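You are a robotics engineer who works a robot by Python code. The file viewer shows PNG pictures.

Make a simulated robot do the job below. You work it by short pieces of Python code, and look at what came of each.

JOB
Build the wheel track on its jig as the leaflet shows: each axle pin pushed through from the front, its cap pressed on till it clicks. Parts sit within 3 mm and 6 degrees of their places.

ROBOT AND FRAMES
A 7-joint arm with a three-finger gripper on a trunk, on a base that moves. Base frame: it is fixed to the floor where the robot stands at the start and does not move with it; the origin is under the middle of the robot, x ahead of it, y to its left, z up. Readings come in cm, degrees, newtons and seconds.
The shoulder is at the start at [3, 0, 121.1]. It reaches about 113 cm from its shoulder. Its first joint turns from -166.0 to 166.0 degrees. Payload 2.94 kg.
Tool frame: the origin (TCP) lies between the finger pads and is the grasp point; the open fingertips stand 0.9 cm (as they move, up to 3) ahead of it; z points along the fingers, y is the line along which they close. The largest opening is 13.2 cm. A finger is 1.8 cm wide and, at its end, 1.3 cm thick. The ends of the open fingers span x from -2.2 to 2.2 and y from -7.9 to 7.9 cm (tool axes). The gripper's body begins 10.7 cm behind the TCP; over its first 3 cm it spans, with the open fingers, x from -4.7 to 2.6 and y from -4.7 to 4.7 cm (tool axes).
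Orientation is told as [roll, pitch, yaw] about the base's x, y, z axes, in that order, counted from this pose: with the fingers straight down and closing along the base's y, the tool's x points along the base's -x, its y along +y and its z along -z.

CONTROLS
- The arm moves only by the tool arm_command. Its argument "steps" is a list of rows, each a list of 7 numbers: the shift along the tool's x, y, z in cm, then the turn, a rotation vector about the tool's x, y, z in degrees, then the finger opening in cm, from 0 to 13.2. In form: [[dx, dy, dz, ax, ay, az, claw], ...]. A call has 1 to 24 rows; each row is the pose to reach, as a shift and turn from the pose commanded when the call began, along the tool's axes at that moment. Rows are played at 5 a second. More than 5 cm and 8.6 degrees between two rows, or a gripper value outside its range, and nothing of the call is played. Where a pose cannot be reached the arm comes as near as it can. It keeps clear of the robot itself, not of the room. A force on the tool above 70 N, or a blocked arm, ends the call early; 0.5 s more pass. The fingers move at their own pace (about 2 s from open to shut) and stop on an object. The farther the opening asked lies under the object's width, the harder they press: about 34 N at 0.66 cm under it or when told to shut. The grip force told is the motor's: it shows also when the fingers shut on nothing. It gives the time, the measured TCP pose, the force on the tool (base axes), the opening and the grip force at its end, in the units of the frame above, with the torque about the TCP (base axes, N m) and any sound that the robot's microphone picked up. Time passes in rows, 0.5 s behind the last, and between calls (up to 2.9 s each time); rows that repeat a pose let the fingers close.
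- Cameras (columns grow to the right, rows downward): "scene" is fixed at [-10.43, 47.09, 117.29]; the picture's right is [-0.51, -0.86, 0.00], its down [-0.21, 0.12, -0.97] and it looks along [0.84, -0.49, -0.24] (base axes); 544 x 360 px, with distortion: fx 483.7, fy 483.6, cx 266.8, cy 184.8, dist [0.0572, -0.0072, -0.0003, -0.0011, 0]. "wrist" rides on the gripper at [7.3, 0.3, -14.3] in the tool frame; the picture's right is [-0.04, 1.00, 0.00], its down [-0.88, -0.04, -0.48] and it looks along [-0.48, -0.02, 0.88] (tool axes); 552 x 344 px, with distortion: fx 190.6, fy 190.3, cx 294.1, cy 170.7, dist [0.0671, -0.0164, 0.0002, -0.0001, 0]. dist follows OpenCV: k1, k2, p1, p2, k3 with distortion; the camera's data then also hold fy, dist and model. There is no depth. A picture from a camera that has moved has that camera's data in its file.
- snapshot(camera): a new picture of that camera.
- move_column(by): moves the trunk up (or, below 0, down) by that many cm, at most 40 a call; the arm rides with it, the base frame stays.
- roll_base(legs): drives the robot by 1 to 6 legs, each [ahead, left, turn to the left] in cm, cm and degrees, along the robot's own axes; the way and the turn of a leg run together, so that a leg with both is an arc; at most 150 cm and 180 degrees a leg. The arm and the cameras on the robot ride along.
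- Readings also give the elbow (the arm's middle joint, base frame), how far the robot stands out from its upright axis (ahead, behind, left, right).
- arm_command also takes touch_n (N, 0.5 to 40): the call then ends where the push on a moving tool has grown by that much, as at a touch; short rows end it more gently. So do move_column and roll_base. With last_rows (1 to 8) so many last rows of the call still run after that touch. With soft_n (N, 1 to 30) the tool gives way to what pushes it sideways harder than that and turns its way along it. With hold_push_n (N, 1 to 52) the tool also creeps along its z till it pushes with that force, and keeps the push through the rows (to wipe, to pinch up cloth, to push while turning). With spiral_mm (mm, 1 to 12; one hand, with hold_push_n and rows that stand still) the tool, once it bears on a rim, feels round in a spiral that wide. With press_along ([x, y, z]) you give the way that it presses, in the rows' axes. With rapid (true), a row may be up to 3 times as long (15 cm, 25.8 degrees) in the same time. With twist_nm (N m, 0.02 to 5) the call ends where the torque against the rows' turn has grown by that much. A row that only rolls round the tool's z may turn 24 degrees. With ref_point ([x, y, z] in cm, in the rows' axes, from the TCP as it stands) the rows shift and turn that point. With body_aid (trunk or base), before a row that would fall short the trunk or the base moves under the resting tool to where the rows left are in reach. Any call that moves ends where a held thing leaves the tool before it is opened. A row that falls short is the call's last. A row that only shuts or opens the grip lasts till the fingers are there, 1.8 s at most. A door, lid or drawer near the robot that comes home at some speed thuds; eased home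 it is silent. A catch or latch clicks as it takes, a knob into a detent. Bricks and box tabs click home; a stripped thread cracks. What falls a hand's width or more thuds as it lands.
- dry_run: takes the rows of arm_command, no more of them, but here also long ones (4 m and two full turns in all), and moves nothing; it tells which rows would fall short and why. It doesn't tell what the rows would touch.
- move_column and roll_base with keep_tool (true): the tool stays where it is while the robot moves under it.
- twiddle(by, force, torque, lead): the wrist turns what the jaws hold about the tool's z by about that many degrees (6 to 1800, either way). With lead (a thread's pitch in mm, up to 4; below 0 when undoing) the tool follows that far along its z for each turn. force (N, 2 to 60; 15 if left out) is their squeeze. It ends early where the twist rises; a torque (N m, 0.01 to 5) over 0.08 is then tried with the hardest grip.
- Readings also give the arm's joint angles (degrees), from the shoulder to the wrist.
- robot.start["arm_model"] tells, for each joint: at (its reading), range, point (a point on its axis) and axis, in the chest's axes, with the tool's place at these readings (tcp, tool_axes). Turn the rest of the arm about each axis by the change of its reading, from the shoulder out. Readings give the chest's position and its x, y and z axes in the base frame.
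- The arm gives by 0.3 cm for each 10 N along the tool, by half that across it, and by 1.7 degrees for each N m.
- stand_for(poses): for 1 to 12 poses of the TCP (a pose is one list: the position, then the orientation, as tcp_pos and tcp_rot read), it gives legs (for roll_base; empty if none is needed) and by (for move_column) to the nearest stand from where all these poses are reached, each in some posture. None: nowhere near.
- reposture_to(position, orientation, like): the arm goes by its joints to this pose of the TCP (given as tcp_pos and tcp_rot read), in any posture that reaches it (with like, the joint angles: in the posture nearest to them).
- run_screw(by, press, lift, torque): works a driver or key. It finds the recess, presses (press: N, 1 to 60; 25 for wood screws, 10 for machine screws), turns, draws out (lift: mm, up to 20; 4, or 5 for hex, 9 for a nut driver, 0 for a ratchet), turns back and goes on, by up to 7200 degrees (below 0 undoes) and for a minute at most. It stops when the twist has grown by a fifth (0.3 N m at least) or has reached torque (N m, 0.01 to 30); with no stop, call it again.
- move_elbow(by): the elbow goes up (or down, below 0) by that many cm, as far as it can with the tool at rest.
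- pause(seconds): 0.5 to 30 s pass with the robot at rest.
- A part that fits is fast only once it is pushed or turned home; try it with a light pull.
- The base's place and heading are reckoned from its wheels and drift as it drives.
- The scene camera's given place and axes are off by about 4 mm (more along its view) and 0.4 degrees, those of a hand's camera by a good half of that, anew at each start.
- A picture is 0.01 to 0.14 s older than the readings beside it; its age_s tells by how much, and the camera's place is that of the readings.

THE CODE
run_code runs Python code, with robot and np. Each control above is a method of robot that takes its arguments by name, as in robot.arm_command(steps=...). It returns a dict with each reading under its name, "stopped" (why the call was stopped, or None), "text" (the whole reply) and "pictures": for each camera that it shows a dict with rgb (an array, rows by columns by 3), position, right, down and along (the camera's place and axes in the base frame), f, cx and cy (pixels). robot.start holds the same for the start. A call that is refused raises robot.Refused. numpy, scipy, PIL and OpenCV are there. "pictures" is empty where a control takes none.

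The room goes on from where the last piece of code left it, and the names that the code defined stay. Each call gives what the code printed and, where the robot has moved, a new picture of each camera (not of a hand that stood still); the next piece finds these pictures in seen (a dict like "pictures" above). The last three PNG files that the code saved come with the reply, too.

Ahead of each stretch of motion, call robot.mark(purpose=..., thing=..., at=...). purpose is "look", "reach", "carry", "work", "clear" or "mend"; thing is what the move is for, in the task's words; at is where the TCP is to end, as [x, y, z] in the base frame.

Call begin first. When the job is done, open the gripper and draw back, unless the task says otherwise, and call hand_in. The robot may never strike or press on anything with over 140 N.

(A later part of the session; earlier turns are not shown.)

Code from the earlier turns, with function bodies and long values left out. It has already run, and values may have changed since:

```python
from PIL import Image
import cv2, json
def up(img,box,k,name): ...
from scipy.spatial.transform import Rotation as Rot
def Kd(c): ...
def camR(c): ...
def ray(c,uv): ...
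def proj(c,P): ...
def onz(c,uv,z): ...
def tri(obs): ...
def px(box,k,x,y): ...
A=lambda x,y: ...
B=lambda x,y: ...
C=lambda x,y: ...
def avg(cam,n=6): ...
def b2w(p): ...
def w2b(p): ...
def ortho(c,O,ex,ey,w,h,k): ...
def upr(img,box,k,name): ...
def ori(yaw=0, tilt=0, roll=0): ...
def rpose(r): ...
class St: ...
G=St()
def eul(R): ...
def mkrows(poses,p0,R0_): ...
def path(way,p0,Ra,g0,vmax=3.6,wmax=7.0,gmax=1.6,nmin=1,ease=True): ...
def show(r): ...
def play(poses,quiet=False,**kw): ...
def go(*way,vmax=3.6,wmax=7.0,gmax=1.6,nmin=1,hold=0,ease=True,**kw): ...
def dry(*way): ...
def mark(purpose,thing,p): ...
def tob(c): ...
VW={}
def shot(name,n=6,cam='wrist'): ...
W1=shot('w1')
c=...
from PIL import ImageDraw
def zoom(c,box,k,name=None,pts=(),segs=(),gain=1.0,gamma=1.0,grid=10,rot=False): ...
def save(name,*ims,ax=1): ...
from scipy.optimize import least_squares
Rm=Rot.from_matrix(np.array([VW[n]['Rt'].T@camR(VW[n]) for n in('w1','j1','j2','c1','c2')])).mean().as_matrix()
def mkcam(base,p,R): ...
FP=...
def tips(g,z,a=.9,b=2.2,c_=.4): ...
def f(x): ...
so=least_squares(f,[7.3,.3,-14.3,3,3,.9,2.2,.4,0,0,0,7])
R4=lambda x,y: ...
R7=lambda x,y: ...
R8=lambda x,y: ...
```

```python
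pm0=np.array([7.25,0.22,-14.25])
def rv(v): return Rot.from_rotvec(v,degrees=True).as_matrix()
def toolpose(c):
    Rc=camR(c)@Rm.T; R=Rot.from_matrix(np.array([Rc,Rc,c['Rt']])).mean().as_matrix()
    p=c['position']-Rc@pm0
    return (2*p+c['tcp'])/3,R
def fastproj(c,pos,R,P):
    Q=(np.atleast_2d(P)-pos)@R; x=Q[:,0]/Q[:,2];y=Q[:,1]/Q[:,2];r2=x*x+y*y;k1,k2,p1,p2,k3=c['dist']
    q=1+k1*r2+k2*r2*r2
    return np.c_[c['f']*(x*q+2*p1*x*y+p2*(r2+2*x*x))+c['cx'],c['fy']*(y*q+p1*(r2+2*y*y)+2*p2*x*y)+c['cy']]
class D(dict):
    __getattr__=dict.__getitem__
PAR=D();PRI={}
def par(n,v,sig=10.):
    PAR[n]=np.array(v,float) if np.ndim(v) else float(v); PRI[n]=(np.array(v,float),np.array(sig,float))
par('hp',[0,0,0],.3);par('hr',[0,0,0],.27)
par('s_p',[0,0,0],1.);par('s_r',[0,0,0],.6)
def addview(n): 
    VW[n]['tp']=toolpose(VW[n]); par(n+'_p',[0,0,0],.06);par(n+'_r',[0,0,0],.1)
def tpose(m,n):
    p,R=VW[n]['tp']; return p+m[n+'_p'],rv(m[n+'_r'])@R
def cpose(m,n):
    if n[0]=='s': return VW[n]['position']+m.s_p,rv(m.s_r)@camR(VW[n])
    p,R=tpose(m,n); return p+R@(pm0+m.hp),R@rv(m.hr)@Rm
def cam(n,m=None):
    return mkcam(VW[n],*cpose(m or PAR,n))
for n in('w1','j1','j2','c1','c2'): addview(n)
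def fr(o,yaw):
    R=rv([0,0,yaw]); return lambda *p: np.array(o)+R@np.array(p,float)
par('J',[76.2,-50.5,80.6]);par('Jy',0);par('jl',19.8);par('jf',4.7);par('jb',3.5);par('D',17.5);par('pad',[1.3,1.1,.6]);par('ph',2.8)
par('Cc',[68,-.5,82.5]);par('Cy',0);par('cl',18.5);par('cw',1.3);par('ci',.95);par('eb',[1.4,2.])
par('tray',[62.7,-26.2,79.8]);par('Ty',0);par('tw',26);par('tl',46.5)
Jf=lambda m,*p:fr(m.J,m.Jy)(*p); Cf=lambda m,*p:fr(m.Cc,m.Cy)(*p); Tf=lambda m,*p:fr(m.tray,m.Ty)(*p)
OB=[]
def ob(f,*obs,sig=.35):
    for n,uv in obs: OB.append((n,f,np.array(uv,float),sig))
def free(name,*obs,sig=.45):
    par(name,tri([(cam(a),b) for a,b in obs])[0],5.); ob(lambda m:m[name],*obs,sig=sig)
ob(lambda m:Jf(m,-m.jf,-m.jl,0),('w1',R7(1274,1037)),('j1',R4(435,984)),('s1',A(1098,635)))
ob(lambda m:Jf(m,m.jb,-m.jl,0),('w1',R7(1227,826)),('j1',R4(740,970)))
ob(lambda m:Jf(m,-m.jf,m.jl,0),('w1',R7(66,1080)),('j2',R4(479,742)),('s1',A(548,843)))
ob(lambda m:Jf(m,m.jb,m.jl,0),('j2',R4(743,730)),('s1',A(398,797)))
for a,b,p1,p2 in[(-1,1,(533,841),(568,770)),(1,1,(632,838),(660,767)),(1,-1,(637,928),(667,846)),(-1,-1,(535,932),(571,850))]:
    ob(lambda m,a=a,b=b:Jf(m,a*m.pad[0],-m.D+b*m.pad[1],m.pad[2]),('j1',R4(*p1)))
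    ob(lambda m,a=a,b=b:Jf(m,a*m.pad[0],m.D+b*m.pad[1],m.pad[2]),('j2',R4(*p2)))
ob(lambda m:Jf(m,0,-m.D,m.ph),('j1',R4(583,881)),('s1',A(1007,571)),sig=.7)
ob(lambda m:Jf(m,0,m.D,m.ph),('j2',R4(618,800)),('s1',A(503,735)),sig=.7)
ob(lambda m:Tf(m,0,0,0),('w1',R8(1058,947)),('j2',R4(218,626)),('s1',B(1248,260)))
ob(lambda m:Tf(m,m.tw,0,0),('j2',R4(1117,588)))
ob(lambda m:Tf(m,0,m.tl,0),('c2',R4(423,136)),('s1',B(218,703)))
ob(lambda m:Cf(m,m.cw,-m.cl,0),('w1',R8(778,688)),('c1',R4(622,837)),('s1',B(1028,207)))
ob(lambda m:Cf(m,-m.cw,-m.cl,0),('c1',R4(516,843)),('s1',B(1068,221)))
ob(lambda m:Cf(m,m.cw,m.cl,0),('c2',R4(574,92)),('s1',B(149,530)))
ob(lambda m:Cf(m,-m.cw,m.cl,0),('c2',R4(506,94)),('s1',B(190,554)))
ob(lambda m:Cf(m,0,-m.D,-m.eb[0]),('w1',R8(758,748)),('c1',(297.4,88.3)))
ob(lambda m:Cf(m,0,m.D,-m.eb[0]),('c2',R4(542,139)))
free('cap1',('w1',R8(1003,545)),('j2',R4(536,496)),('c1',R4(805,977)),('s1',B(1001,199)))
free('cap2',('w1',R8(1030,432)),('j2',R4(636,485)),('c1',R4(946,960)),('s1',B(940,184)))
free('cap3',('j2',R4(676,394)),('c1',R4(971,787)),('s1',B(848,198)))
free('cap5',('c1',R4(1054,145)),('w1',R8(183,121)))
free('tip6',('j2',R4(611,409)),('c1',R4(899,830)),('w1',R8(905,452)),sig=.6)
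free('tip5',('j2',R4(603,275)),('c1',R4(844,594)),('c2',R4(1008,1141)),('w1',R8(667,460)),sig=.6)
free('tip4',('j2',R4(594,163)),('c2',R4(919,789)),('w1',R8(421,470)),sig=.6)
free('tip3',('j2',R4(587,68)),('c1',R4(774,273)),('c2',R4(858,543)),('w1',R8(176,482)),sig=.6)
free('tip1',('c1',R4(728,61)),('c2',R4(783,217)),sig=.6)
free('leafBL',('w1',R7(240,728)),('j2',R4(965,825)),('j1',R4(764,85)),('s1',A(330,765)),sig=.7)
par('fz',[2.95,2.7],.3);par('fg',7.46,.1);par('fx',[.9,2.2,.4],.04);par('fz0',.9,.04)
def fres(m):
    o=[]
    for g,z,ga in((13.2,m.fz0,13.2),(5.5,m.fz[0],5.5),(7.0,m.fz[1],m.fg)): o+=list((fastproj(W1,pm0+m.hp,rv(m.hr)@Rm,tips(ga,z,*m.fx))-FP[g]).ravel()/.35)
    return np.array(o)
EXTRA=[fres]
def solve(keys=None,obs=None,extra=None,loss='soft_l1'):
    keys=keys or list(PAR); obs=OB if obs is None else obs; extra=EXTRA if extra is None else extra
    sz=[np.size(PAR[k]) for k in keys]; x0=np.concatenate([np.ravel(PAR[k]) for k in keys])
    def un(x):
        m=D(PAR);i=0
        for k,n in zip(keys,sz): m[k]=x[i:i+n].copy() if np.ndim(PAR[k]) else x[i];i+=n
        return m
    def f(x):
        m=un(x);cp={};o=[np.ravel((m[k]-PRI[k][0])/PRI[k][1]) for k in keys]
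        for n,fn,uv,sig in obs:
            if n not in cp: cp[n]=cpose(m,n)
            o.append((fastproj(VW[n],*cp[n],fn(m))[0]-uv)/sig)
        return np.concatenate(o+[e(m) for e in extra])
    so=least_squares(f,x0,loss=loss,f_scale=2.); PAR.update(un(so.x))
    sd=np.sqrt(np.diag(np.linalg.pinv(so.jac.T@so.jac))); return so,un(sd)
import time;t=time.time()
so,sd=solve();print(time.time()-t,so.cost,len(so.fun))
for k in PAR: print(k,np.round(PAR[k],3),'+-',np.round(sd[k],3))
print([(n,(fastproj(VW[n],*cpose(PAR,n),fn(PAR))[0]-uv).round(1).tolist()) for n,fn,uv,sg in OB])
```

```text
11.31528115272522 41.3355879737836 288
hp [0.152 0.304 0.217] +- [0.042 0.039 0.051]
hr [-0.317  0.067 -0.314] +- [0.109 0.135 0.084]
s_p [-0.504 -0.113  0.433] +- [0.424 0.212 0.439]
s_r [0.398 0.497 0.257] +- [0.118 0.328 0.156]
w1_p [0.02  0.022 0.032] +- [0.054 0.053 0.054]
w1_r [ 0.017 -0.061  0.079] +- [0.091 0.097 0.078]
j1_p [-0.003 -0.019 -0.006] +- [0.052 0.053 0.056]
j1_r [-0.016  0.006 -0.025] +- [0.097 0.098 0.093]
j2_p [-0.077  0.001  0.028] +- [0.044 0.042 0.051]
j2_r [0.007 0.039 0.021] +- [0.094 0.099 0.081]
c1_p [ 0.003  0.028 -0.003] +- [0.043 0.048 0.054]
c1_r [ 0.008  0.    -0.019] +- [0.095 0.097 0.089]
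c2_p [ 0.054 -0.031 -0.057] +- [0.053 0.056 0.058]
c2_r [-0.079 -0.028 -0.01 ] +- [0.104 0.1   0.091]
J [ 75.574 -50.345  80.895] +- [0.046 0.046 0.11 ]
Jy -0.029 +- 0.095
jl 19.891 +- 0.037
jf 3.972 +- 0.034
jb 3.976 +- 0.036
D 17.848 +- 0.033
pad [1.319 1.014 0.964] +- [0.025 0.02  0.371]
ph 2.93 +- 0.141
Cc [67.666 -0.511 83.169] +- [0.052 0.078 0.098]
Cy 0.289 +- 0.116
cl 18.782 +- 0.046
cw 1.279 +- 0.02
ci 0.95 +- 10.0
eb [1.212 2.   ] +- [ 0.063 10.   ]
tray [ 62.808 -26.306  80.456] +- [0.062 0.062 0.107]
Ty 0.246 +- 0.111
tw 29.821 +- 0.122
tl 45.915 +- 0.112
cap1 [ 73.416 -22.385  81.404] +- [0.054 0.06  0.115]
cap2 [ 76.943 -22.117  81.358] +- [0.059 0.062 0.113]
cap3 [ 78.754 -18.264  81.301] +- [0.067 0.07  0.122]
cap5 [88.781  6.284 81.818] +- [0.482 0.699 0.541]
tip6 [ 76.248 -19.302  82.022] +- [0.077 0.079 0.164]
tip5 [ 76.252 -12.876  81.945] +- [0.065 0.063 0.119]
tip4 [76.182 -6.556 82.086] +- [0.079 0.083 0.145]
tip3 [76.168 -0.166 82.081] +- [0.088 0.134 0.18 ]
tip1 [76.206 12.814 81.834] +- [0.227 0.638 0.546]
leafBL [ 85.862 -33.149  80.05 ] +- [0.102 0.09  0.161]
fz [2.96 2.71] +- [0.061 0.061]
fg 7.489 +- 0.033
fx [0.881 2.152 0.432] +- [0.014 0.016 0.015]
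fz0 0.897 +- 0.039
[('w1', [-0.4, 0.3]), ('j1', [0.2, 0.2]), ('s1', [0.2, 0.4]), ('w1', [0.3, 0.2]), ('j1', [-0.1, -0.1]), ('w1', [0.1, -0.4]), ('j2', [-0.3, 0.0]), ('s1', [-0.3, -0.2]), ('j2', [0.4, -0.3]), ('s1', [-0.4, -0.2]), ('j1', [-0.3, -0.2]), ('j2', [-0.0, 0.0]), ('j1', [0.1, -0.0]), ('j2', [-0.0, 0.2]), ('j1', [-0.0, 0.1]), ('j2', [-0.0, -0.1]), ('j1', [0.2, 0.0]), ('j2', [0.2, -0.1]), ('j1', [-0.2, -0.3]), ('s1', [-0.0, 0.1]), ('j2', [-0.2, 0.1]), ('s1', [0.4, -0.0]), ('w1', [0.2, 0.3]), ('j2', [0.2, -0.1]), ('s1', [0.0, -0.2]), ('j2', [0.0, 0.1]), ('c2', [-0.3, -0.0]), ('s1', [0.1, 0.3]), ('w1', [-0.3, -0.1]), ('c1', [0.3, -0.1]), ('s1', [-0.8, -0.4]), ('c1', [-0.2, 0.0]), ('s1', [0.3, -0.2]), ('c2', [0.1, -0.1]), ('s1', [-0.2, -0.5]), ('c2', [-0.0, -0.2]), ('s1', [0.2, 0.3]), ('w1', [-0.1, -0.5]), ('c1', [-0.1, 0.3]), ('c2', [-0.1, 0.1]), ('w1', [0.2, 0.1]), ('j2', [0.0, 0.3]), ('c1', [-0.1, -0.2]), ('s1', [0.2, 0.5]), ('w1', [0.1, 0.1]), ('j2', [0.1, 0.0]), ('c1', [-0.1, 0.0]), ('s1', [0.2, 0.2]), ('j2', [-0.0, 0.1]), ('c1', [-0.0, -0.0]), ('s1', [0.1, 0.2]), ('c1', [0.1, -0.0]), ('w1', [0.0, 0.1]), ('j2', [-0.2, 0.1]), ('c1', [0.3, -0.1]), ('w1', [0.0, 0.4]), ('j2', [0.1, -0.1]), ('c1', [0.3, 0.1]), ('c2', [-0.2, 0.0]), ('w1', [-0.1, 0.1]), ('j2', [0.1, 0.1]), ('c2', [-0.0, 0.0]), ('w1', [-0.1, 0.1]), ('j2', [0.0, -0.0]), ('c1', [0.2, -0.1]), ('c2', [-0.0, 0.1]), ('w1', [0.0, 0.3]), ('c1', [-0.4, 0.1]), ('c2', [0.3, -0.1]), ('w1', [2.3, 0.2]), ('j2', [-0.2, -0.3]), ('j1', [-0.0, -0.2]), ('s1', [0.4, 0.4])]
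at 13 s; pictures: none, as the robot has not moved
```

```python
from scipy.ndimage import map_coordinates
def lin(c):
    if 'lin' not in c: c['lin']=c['rgb'].astype(np.float32)
    return c['lin']
def detect(c,uv,nrm,rad=2.0,w=None):
    im=lin(c); s_=np.arange(-rad-1,rad+1.01,.25); out=[];tan=np.c_[-nrm[:,1],nrm[:,0]]
    pr=0
    for dt in(-.7,0,.7):
        X=uv[:,None,:]+s_[None,:,None]*nrm[:,None,:]+dt*tan[:,None,:]
        pr=pr+np.stack([cv2.remap(im[...,k],X[...,0].astype(np.float32),X[...,1].astype(np.float32),cv2.INTER_CUBIC) for k in range(3)],-1)/3
    g=pr[:,4:]-pr[:,:-4]; sc_=s_[2:-2]
    g=np.linalg.norm(g,axis=-1) if w is None else g@np.array(w,float)
    res=np.full(len(uv),np.nan);st=np.zeros(len(uv))
    for i in range(len(uv)):
        j=np.argmax(g[i])
        if j<2 or j>len(sc_)-3 or g[i,j]<5: continue
        a=np.polyfit(sc_[j-2:j+3],g[i,j-2:j+3],2)
        if a[0]<0 and abs(-a[1]/2/a[0]-sc_[j])<.5: res[i]=-a[1]/2/a[0];st[i]=g[i,j]
    return res,st
class Edge:
    # fn(m) -> points (N,3) and neighbours along the curve (N,3); 'inside' w: colour weights of the step toward the left normal
    def __init__(s,view,fn,sig=.3,w=None,rad=2.,keep=None,neff=4): s.v=view;s.fn=fn;s.sig=sig;s.w=w;s.rad=rad;s.keep=keep;s.neff=neff;s.ok=None
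    def uv(s,m,cp=None):
        cp=cp or cpose(m,s.v); P,Q=s.fn(m); return fastproj(VW[s.v],*cp,P),fastproj(VW[s.v],*cp,Q)
    def find(s,m=None,rad=None):
        a,b=s.uv(m or PAR);t=b-a;t/=np.linalg.norm(t,axis=1)[:,None];s.n=np.c_[t[:,1],-t[:,0]]
        d,st=detect(VW[s.v],a,s.n,rad or s.rad,s.w);H,W_=VW[s.v]['rgb'].shape[:2]
        s.ok=np.isfinite(d)&(a[:,0]>3)&(a[:,0]<W_-4)&(a[:,1]>3)&(a[:,1]<H-4)
        if s.keep: s.ok&=s.keep(a)
        s.pt=a+np.nan_to_num(d)[:,None]*s.n;s.d=d
    def res(s,m,cp=None):
        cp=cp or cpose(m,s.v);a=fastproj(VW[s.v],*cp,s.fn(m)[0]);k=max(1,s.ok.sum()/s.neff)
        e=((a-s.pt)*s.n).sum(1)[s.ok]/s.sig
        return np.sign(e)*np.sqrt(2*2.25*(np.sqrt(1+e*e/2.25)-1))/np.sqrt(k)
def seg(f0,f1,n=20):
    t=np.linspace(0,1,n)[:,None]
    def fn(m):
        a,b=f0(m),f1(m);P=a+t*(b-a);return P,P+(b-a)/np.linalg.norm(b-a)*.05
    return fn
def eres(E):
    def f(m):
        cp={}
        for e in E:
            if e.v not in cp: cp[e.v]=cpose(m,e.v)
        return np.concatenate([e.res(m,cp[e.v]) for e in E])
    return f
def eshow(n,E,box,k,**kw):
    E=[e for e in E if e.v==n]
    return zoom(VW[n],box,k,pts=[p for e in E for p in e.pt[e.ok]],segs=[list(e.uv(PAR)[0]) for e in E],**kw)
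def estat(E): print([(e.v,int(e.ok.sum()),round(float(np.median(e.d[e.ok])),2) if e.ok.any() else None) for e in E])
def chedges(n,v0,v1,F=Cf,N=30,**kw):
    E=[]
    for sgn in(1,-1):
        for wn in('cw','ci'):
            out=(wn=='cw'); pol=(1 if out else -1)*sgn
            E.append(Edge(n,seg(lambda m,sgn=sgn,wn=wn:F(m,sgn*m[wn],v0,0),lambda m,sgn=sgn,wn=wn:F(m,sgn*m[wn],v1,0),N),w=np.array([.6,.6,0])*pol,**kw))
    return E
E0=chedges('c1',-18.3,0)+chedges('c2',-9,5)+chedges('c2',5,17)
for n,v0,v1 in(('j1',-19.5,-9),('j1',6,17),('j2',11,19.5),('w1',-19.5,14)):
    E0.append(Edge(n,seg(lambda m,v0=v0:Jf(m,m.jb,v0,0),lambda m,v1=v1:Jf(m,m.jb,v1,0))))
    if n!='w1': E0.append(Edge(n,seg(lambda m,v0=v0:Jf(m,-m.jf,v0,0),lambda m,v1=v1:Jf(m,-m.jf,v1,0))))
for n,sg in(('j1',-1),('j2',1)):
    cs=[(-1,-1),(1,-1),(1,1),(-1,1)]
    for a,b in zip(cs,cs[1:]+cs[:1]):
        a,b=np.array(a)*.7+np.array(b)*.3,np.array(a)*.3+np.array(b)*.7
        E0.append(Edge(n,seg(lambda m,a=a,sg=sg:Jf(m,a[0]*m.pad[0],sg*m.D+a[1]*m.pad[1],m.pad[2]),lambda m,a=b,sg=sg:Jf(m,a[0]*m.pad[0],sg*m.D+a[1]*m.pad[1],m.pad[2]),6),neff=2))
for e in E0: e.find()
estat(E0)
so,sd=solve(extra=[fres,eres(E0)])
for e in E0: e.find()
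estat(E0)
for k in ('hp','hr','J','Jy','jf','jb','D','pad','ph','Cc','Cy','cw','ci','cl','eb','tray'): print(k,np.round(PAR[k],3),'+-',np.round(sd[k],3))
def off(n):
    p,R=tpose(PAR,n);pc,Rc=VW[n]['cmd'];return p-pc,Rot.from_matrix(R@Rc.T).as_rotvec(degrees=True)
for n in('w1','j1','j2','c1','c2'): print(n,np.round(off(n),2).tolist())
save('a.png',eshow('c2',E0,(265,0,335,280),5),eshow('c1',E0,(265,0,335,280),5),eshow('j1',E0,(245,20,345,280),5))
```

```text
[('c1', 30, 0.16), ('c1', 30, 0.59), ('c1', 30, 0.09), ('c1', 30, -0.21), ('c2', 30, 0.16), ('c2', 30, 0.58), ('c2', 30, 0.13), ('c2', 30, -0.26), ('c2', 30, 0.08), ('c2', 30, 0.56), ('c2', 30, 0.08), ('c2', 30, -0.25), ('j1', 20, -0.19), ('j1', 20, 0.17), ('j1', 20, -0.07), ('j1', 20, 0.21), ('j2', 20, -0.22), ('j2', 20, 0.33), ('w1', 20, -0.09), ('j1', 6, 0.36), ('j1', 6, 0.35), ('j1', 6, -0.06), ('j1', 6, -0.19), ('j2', 6, 0.23), ('j2', 6, 0.33), ('j2', 6, 0.14), ('j2', 6, -0.03)]
[('c1', 30, -0.03), ('c1', 30, 0.07), ('c1', 30, -0.02), ('c1', 30, 0.02), ('c2', 30, -0.03), ('c2', 30, -0.0), ('c2', 30, 0.03), ('c2', 30, 0.06), ('c2', 30, -0.04), ('c2', 30, 0.12), ('c2', 30, 0.01), ('c2', 30, -0.0), ('j1', 20, -0.06), ('j1', 20, -0.01), ('j1', 20, -0.01), ('j1', 20, 0.04), ('j2', 20, -0.19), ('j2', 20, 0.06), ('w1', 20, -0.01), ('j1', 6, 0.14), ('j1', 6, 0.15), ('j1', 6, -0.03), ('j1', 6, -0.13), ('j2', 6, 0.07), ('j2', 6, 0.15), ('j2', 6, 0.11), ('j2', 6, 0.03)]
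hp [0.152 0.302 0.217] +- [0.037 0.037 0.05 ]
hr [-0.321  0.067 -0.319] +- [0.105 0.114 0.074]
J [ 75.558 -50.346  80.911] +- [0.044 0.044 0.109]
Jy -0.023 +- 0.085
jf 3.979 +- 0.022
jb 4.002 +- 0.023
D 17.839 +- 0.032
pad [1.301 0.997 1.145] +- [0.02  0.016 0.303]
ph 2.935 +- 0.141
Cc [67.65  -0.516 83.175] +- [0.047 0.077 0.097]
Cy 0.307 +- 0.096
cw 1.275 +- 0.008
ci 0.902 +- 0.008
cl 18.777 +- 0.045
eb [1.213 2.   ] +- [ 0.063 10.   ]
tray [ 62.807 -26.306  80.459] +- [0.061 0.061 0.105]
w1 [[0.15, 0.06, -0.02], [0.05, -0.03, 0.01]]
j1 [[0.15, -0.04, -0.05], [0.16, 0.26, 0.14]]
j2 [[0.2, -0.11, 0.23], [-0.11, 0.08, -0.1]]
c1 [[0.19, -0.02, 0.14], [-0.13, 0.0, -0.27]]
c2 [[0.37, -0.05, 0.09], [-0.08, 0.04, -0.22]]
at 13 s; pictures: a.png
```

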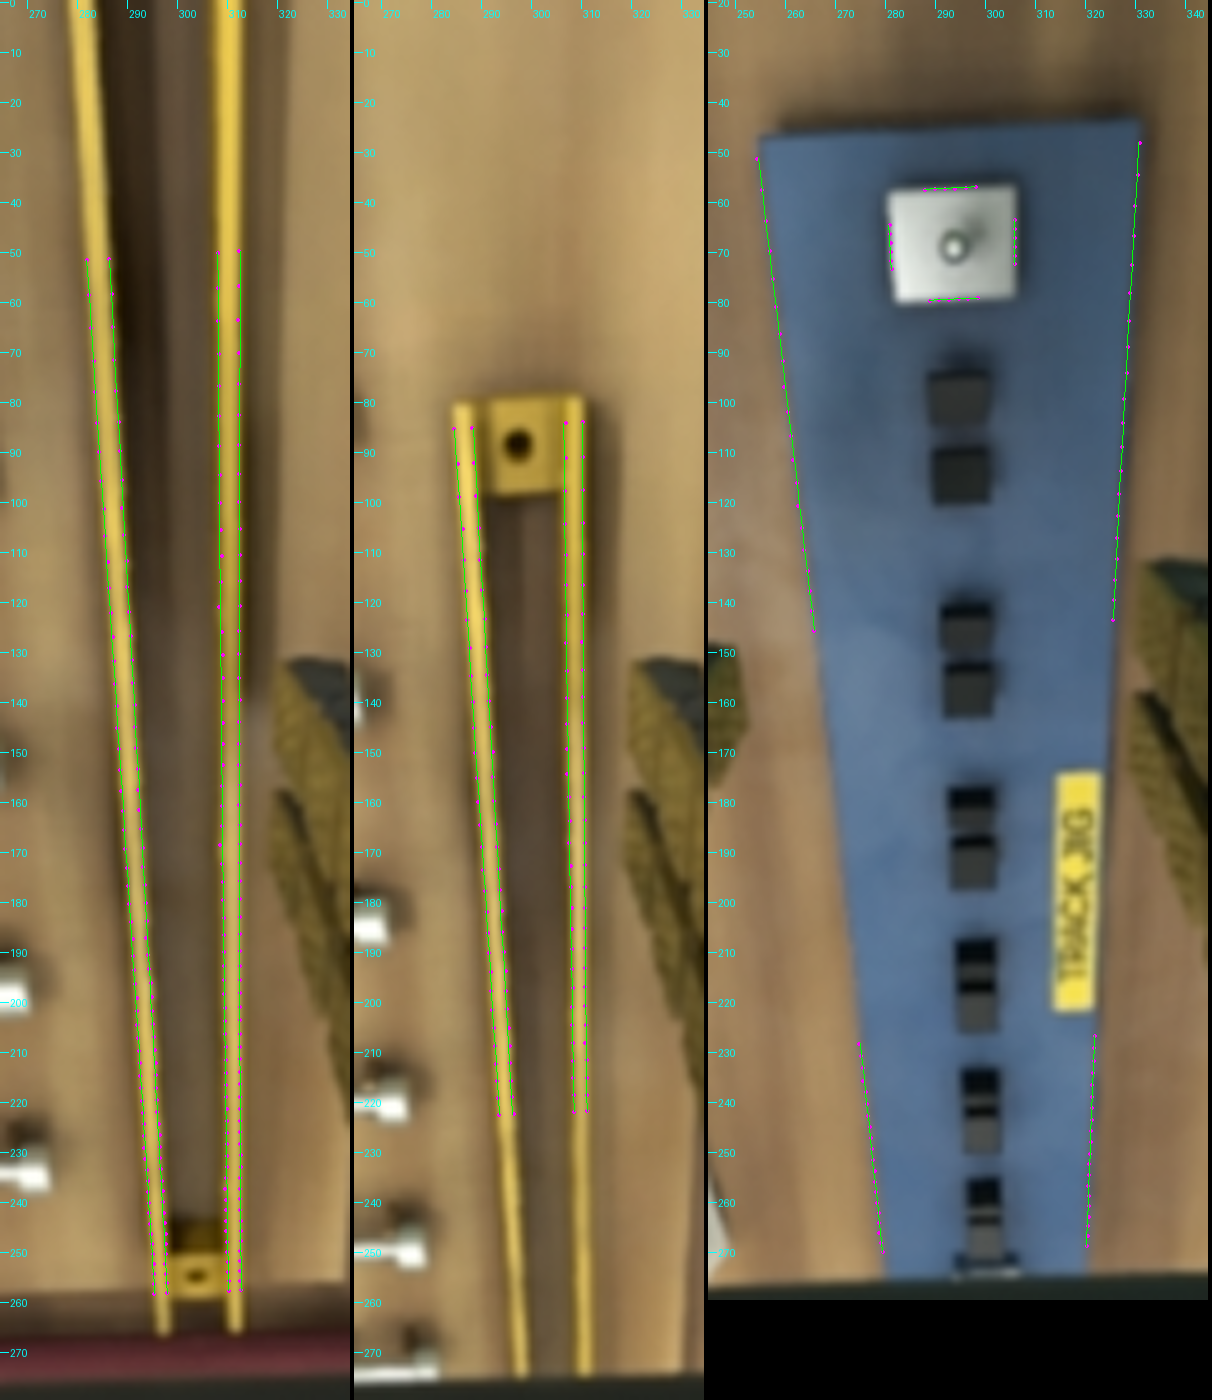

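```python
mark('reach','channel',[67.65,-.5,84.1])
r=go(([67.32,-.5,86.3],ori(90.5),4.3),([67.32,-.48,84.05],None,4.0),vmax=2)
c=shot('c3');addview('c3')
E1=chedges('c3',-7.5,-3)+chedges('c3',3,17)
for e in E1: e.find(rad=3)
so,sd=solve(['c3_p','c3_r'],[],[eres(E1)])
for e in E1: e.find()
so,sd=solve(['c3_p','c3_r'],[],[eres(E1)])
estat(E1);p,R=tpose(PAR,'c3');print(p,eul(R),off('c3'))
save('a.png',eshow('c3',E1,(235,0,365,280),5))
```

```text
t 14.3 p [67.54 -0.51 84.13] e [-0.2  0.  90.5] F [-0.5 -0.5 -0.3] T [-0.03  0.02 -0.01] open 4.0 gf 0.0 stop None
   | joints allow a turn about the tool's z of: [230.0, -110.0]
[('c3', 30, 0.14), ('c3', 30, -0.33), ('c3', 30, -0.05), ('c3', 30, 0.2), ('c3', 27, 0.06), ('c3', 27, -0.16), ('c3', 27, 0.03), ('c3', 27, -0.05)]
[67.56125204 -0.50446379 84.24785762] [-1.22321309e-01 -6.58834091e-02  9.04309144e+01] (array([ 0.24125204, -0.02446379,  0.19785762]), array([ 0.06687491, -0.12178205, -0.06915592]))
at 14 s; pictures: scene, wrist, a.png
```

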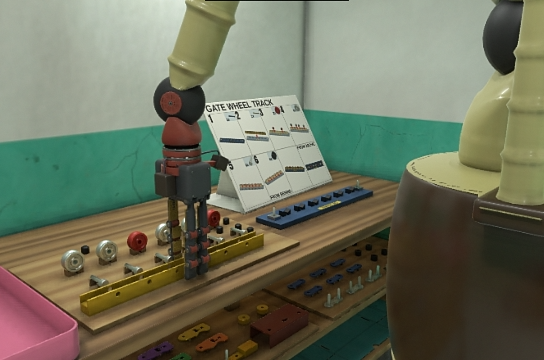

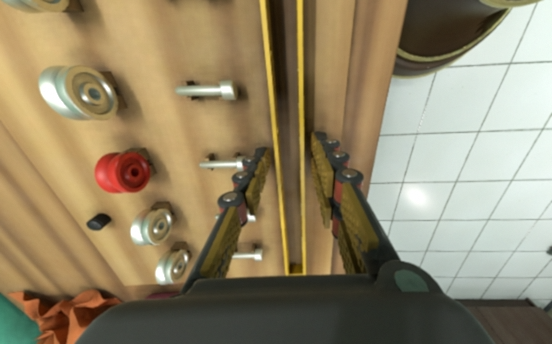

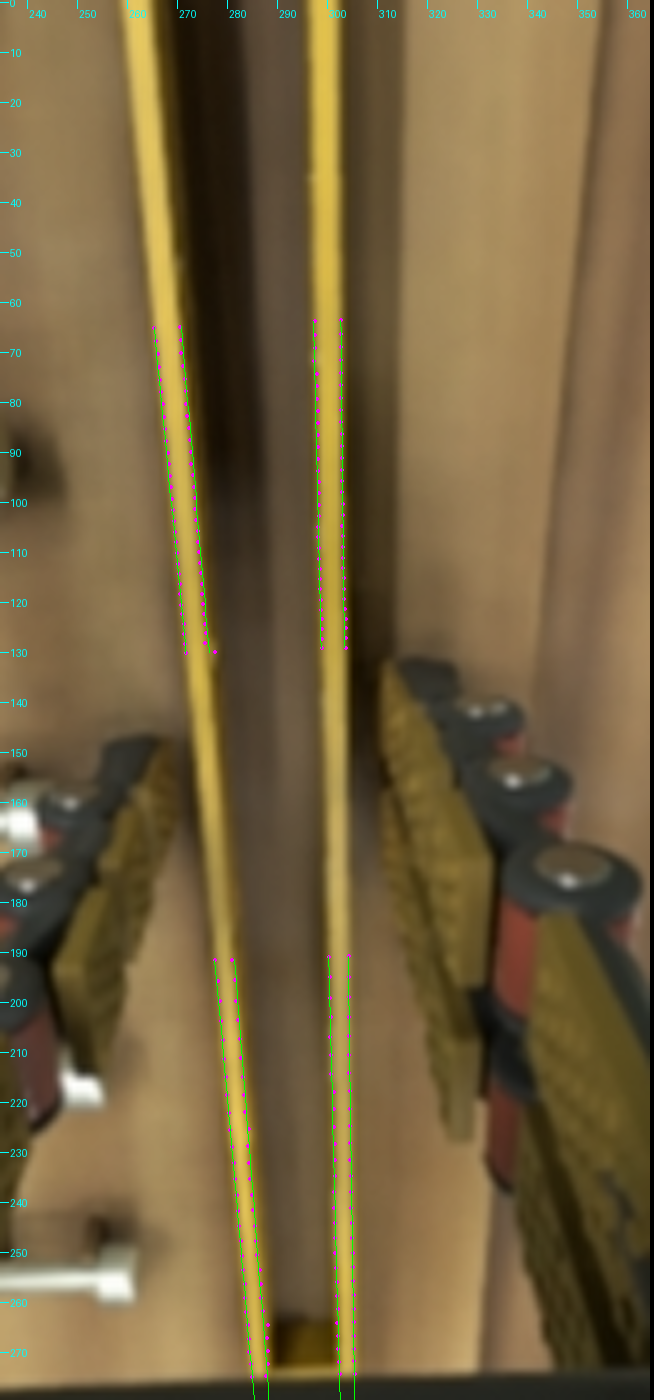

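```python
r=go(([67.38,-.48,84.05],None,1.7),gmax=5,hold=1)
c=shot('c4');addview('c4')
mark('carry','channel',[75.56,-50.35,88.3])
r=go(([67.4,-.6,87],None,None),([68.5,-8,90],None,None),([74.5,-42,90],ori(90.0),None),([75.36,-50.3,88.3],ori(89.9),None),vmax=3.2,hold=1)
c=shot('c5');addview('c5');shot('s2',cam='scene')
save('a.png',zoom(VW['c4'],(235,0,345,280),5),zoom(VW['c5'],(215,0,365,280),5))
save('b.png',zoom(VW['s2'],(245,160,385,240),10))
```

```text
t 15.8 p [67.71 -0.62 84.25] e [-0.1  0.1 90.5] F [-1.1 -1.6  1.3] T [ 0.27 -0.05 -0.05] open 2.48 gf 33.8 stop None
   | joints allow a turn about the tool's z of: [230.0, -110.0]
t 20.7 p [ 75.42 -50.31  88.43] e [-0.2  0.  90.1] F [-0.3  0.1 -4.8] T [ 0.   -0.02  0.03] open 2.48 gf 33.3 stop None
   | joints allow a turn about the tool's z of: [280.0, -60.0]
at 21 s; pictures: scene, wrist, a.png, b.png
```

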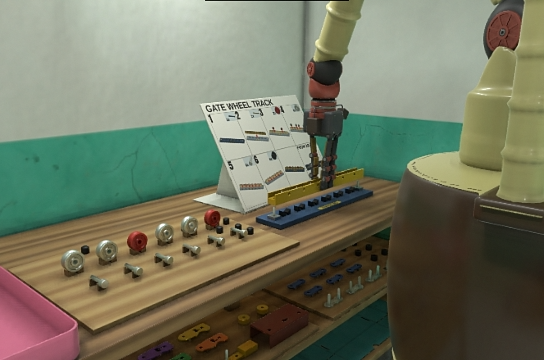

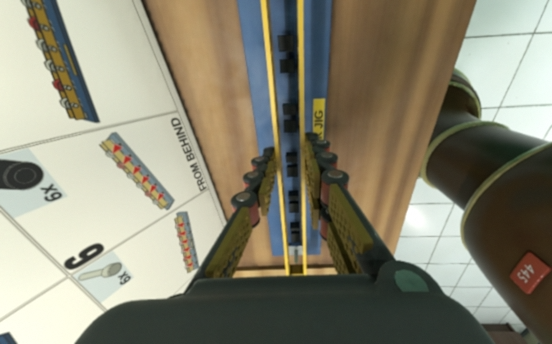

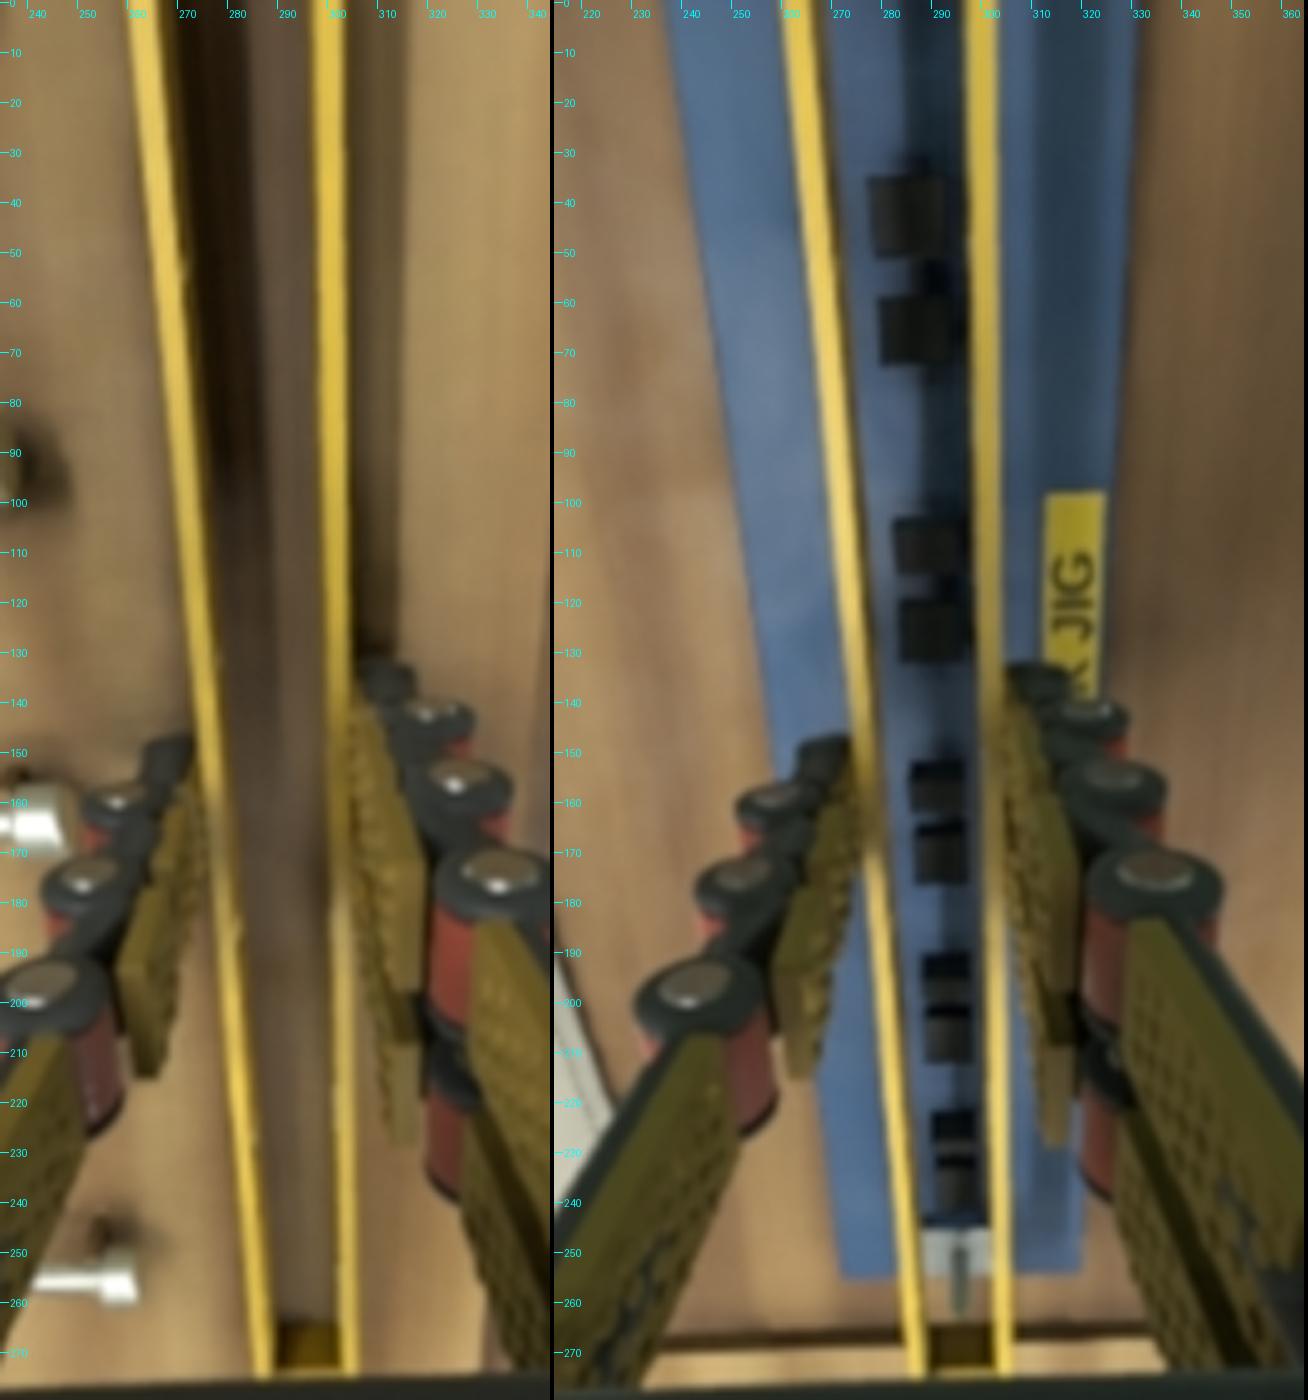

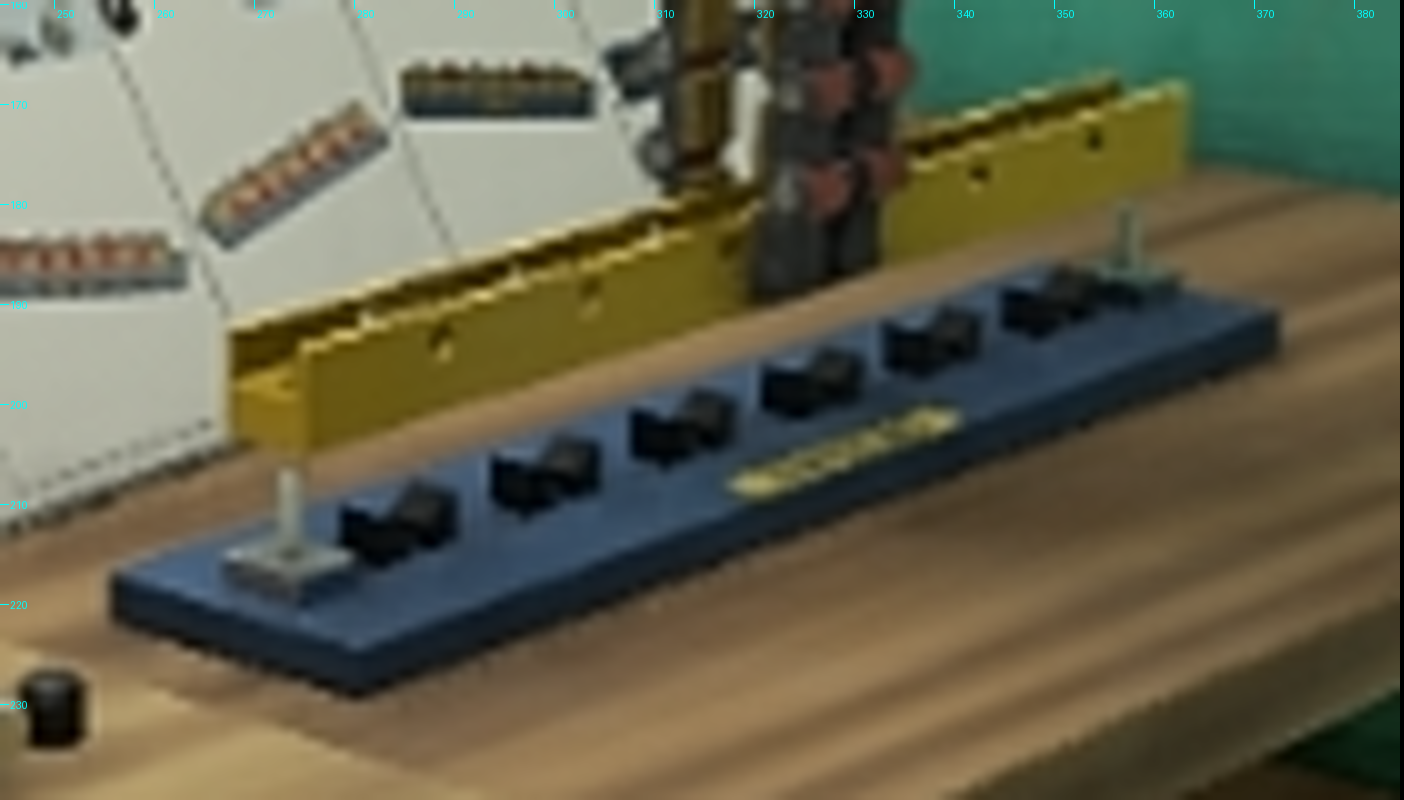

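```python
par('lab',[-3.85,-2.85,-4.5,4.5],1.)
Lb=lambda m,a,b:Jf(m,m.lab[0]+a*(m.lab[1]-m.lab[0]),m.lab[2]+b*(m.lab[3]-m.lab[2]),0)
ob(lambda m:Lb(m,0,0),('j1',R4(467,463)),('c5',(324.7,97.9)),sig=.5);ob(lambda m:Lb(m,1,0),('j1',R4(502,461)),('c5',(313.2,98.3)),sig=.5)
ob(lambda m:Lb(m,0,1),('j1',R4(470,273)),sig=.5);ob(lambda m:Lb(m,1,1),('j1',R4(504,271)),sig=.5)
ob(lambda m:Jf(m,m.jb,m.jl,0),('c5',(272.3,255.4)),sig=.5);ob(lambda m:Jf(m,-m.jf,m.jl,0),('c5',(320.3,254.0)),sig=.5)
ob(lambda m:Jf(m,0,m.D,m.ph),('c5',(295.9,262.3)),sig=.5)
ob(lambda m:Jf(m,0,m.D-m.pad[1],m.pad[2]),('c5',(295.4,245.3)),sig=.7)
for a,b,uv in[(-1,1,(274.7,217.7)),(1,1,(266.8,215.0)),(-1,-1,(280,215.5))]: ob(lambda m,a=a,b=b:Jf(m,a*m.pad[0],m.D+b*m.pad[1],m.pad[2]),('s1',uv),sig=.5)
so,sd=solve(['c5_p','c5_r','lab','pad'],[o for o in OB if o[0] in('c5','j1','s1','j2')],[])
E2=[Edge('c5',seg(lambda m:Jf(m,m.jb,-10,0),lambda m:Jf(m,m.jb,-1,0))),Edge('c5',seg(lambda m:Jf(m,-m.jf,-10,0),lambda m:Jf(m,-m.jf,-5.5,0))),
 Edge('c5',seg(lambda m:Jf(m,m.jb,13,0),lambda m:Jf(m,m.jb,19,0))),Edge('c5',seg(lambda m:Jf(m,-m.jf,14,0),lambda m:Jf(m,-m.jf,19,0)))]
for n in('j1','c5'): E2.append(Edge(n,seg(lambda m:Lb(m,.25,0),lambda m:Lb(m,.75,0),6),neff=2))
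p4,R4_=tpose(PAR,'c4')
par('Hp',R4_.T@(PAR.Cc-p4),.15);par('Hr',[0,0,0],.5);RH0=R4_.T@rv([0,0,PAR.Cy])
def Hf(n):
    def F(m,*q):
        p,R=tpose(m,n);return p+R@(m.Hp+RH0@rv(m.Hr)@np.array(q,float))
    return F
E2+=chedges('c5',-9,-3,F=Hf('c5'))+chedges('c5',3,16,F=Hf('c5'))
par('chh',2.7,.1)
for n,F in(('c5',Hf('c5')),('c4',Hf('c4')),('c3',Cf),('c2',Cf)):
    E2.append(Edge(n,seg(lambda m,F=F:F(m,-.5,m.cl-m.eb[1],-m.chh),lambda m,F=F:F(m,.5,m.cl-m.eb[1],-m.chh),6),neff=2,rad=2.5))
for n,F in(('c5',Hf('c5')),('c4',Hf('c4')),('c3',Cf),('c2',Cf),('c1',Cf)):
    sg=-1 if n=='c1' else 1
    E2.append(Edge(n,seg(lambda m,F=F,sg=sg:F(m,-.5,sg*(m.cl-m.eb[1]),-m.eb[0]),lambda m,F=F,sg=sg:F(m,.5,sg*(m.cl-m.eb[1]),-m.eb[0]),6),neff=2,rad=1.5))
VW['s2']['position']=VW['s1']['position']
ob(lambda m:Hf('c5')(m,m.cw,m.cl,0),('s2',(267.6,192.6)));ob(lambda m:Hf('c5')(m,-m.cw,m.cl,0),('s2',(274.8,194.3)));ob(lambda m:Hf('c5')(m,-m.cw,m.cl,-m.chh),('s2',(275.2,204.8)))
ob(lambda m:Hf('c5')(m,-m.cw,-m.cl,0),('s2',(363.3,167.8)));ob(lambda m:Hf('c5')(m,-m.cw,-m.cl,-m.chh),('s2',(363.2,177.3)))
ob(lambda m:Jf(m,0,m.D,m.ph),('s2',(273.7,206.4)));ob(lambda m:Jf(m,0,-m.D,m.ph),('s2',(357.6,179.6)))
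def tie(m): return np.r_[(Hf('c4')(m,0,0,0)-m.Cc)/[.06,.02,.02],(Hf('c4')(m,0,18,0)-Hf('c4')(m,0,-18,0))[2]/.04]
for e in E2: e.find()
estat(E2)
so,sd=solve(extra=[fres,eres(E0+E1+E2),tie])
for e in E2: e.find()
estat(E2)
for k in ('hp','hr','J','Jy','D','pad','ph','Cc','chh','eb','Hp','Hr','lab'): print(k,np.round(PAR[k],3),'+-',np.round(sd[k],3))
for sg in(1,-1): print(sg,(Hf('c5')(PAR,0,sg*PAR.D,-PAR.chh)-Jf(PAR,0,sg*PAR.D,PAR.ph)).round(3))
print(off('c5'))
print([(n,(fastproj(VW[n],*cpose(PAR,n),fn(PAR))[0]-uv).round(1).tolist()) for n,fn,uv,sg in OB if n in('c5','s2')])
save('a.png',eshow('c5',E2,(225,0,345,140),9),eshow('c5',E2,(265,140,325,280),9))
```

```text
[('c5', 20, -0.38), ('c5', 20, -0.37), ('c5', 20, -0.18), ('c5', 19, -0.35), ('j1', 6, 0.53), ('c5', 6, -0.2), ('c5', 30, -0.73), ('c5', 30, -1.16), ('c5', 30, -0.92), ('c5', 30, -1.13), ('c5', 29, -0.45), ('c5', 29, -0.6), ('c5', 29, -0.42), ('c5', 29, -0.6), ('c5', 6, 1.55), ('c4', 6, 0.78), ('c3', 6, 0.96), ('c2', 6, 0.88), ('c5', 6, 0.23), ('c4', 5, 0.32), ('c3', 6, 1.26), ('c2', 6, 0.49), ('c1', 6, -1.27)]
[('c5', 20, -0.12), ('c5', 20, 0.01), ('c5', 20, -0.04), ('c5', 19, -0.02), ('j1', 6, 0.11), ('c5', 6, -0.05), ('c5', 30, 0.17), ('c5', 30, -0.12), ('c5', 30, 0.12), ('c5', 30, -0.23), ('c5', 29, 0.01), ('c5', 29, -0.05), ('c5', 29, 0.16), ('c5', 29, -0.17), ('c5', 6, 0.54), ('c4', 6, -0.28), ('c3', 6, -0.6), ('c2', 6, -0.07), ('c5', 6, -0.15), ('c4', 2, -0.07), ('c3', 5, 0.26), ('c2', 6, 0.0), ('c1', 6, -0.02)]
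hp [0.154 0.305 0.222] +- [0.033 0.034 0.048]
hr [-0.315  0.058 -0.317] +- [0.1   0.099 0.065]
J [ 75.547 -50.343  81.001] +- [0.037 0.039 0.082]
Jy -0.03 +- 0.072
D 17.85 +- 0.027
pad [1.311 1.006 0.849] +- [0.01  0.009 0.075]
ph 2.964 +- 0.067
Cc [67.641 -0.542 83.224] +- [0.035 0.058 0.073]
chh 2.624 +- 0.041
eb [1.232 1.87 ] +- [0.039 0.027]
Hp [-0.114 -0.034  1.05 ] +- [0.057 0.011 0.067]
Hr [-0.016  0.24   0.065] +- [0.089 0.488 0.073]
lab [-3.807 -2.544 -4.445  4.646] +- [0.045 0.046 0.037 0.098]
1 [-0.067  0.066  0.826]
-1 [-0.039  0.066  0.78 ]
(array([ 0.10509034, -0.09483059,  0.1422309 ]), array([ 0.01594617, -0.15914544,  0.18991652]))
[('c5', [0.0, -0.0]), ('c5', [-0.5, 0.1]), ('c5', [-0.5, -0.4]), ('c5', [-0.4, -0.3]), ('c5', [-0.3, 0.1]), ('c5', [-0.1, 0.2]), ('s2', [-0.5, -0.2]), ('s2', [0.4, 0.1]), ('s2', [-0.0, 0.6]), ('s2', [0.3, 0.3]), ('s2', [-0.1, -0.2]), ('s2', [0.0, 0.3]), ('s2', [-0.2, -0.1])]
at 21 s; pictures: a.png
```

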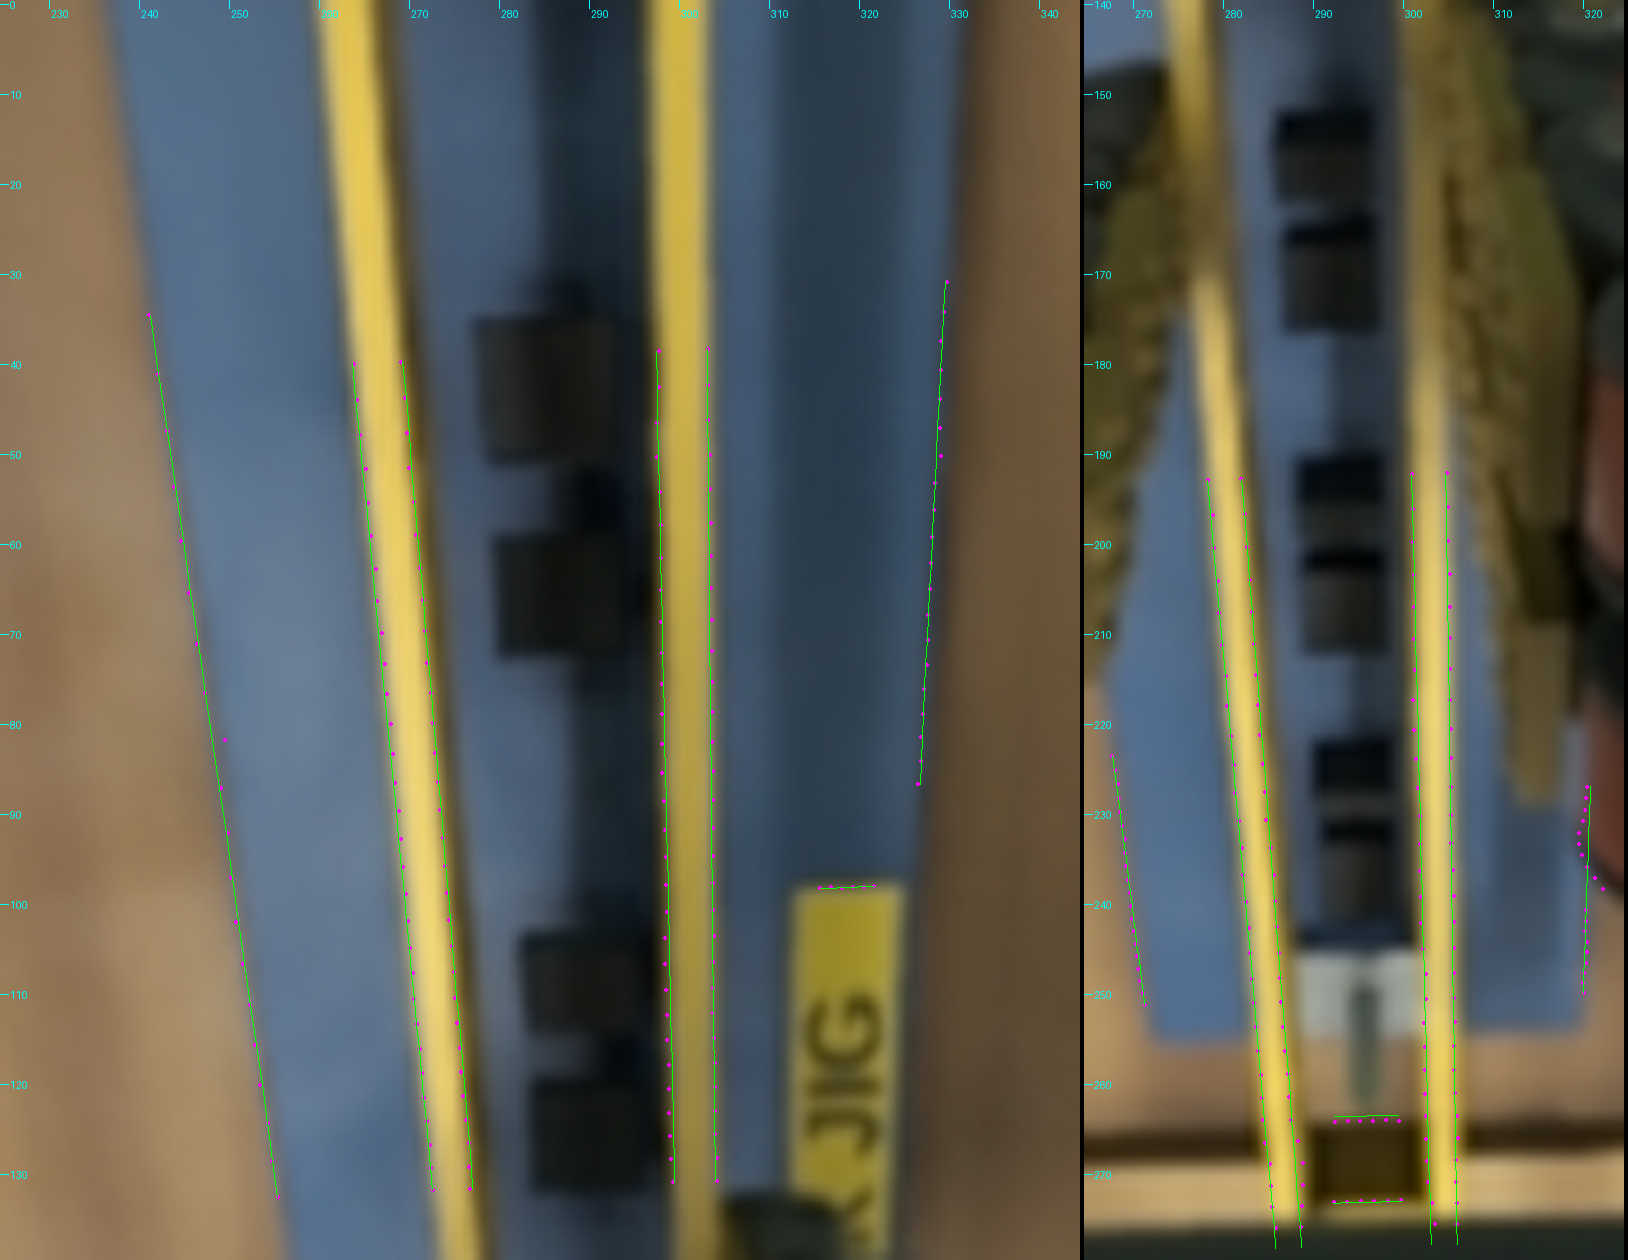

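```python
p0=G.p+[.055,-.065,0]
r=go((p0+[0,0,-.5],None,None),(p0+[0,0,-3.3],None,None),vmax=.3,touch_n=7)
c=shot('c6');addview('c6');shot('s3',cam='scene')
save('a.png',zoom(VW['c6'],(215,0,365,280),5))
save('b.png',zoom(VW['s3'],(245,160,385,240),10))
```

```text
t 23.9 p [ 75.51 -50.43  85.57] e [-0.1 -0.3 90. ] F [-1.4  0.6 -1.8] T [-0.03  0.08 -0.08] open 2.48 gf 33.1 stop stopped in row 13: the force on the tool changed by as much as was asked; the commanded pose now lies on the row's line, as far along as the tool got
   | joints allow a turn about the tool's z of: [280.0, -60.0]
   | stopped in row 13: the force on the tool changed by as much as was asked; the commanded pose now lies on the row's line, as far along as the tool got
at 24 s; pictures: scene, wrist, a.png, b.png
```

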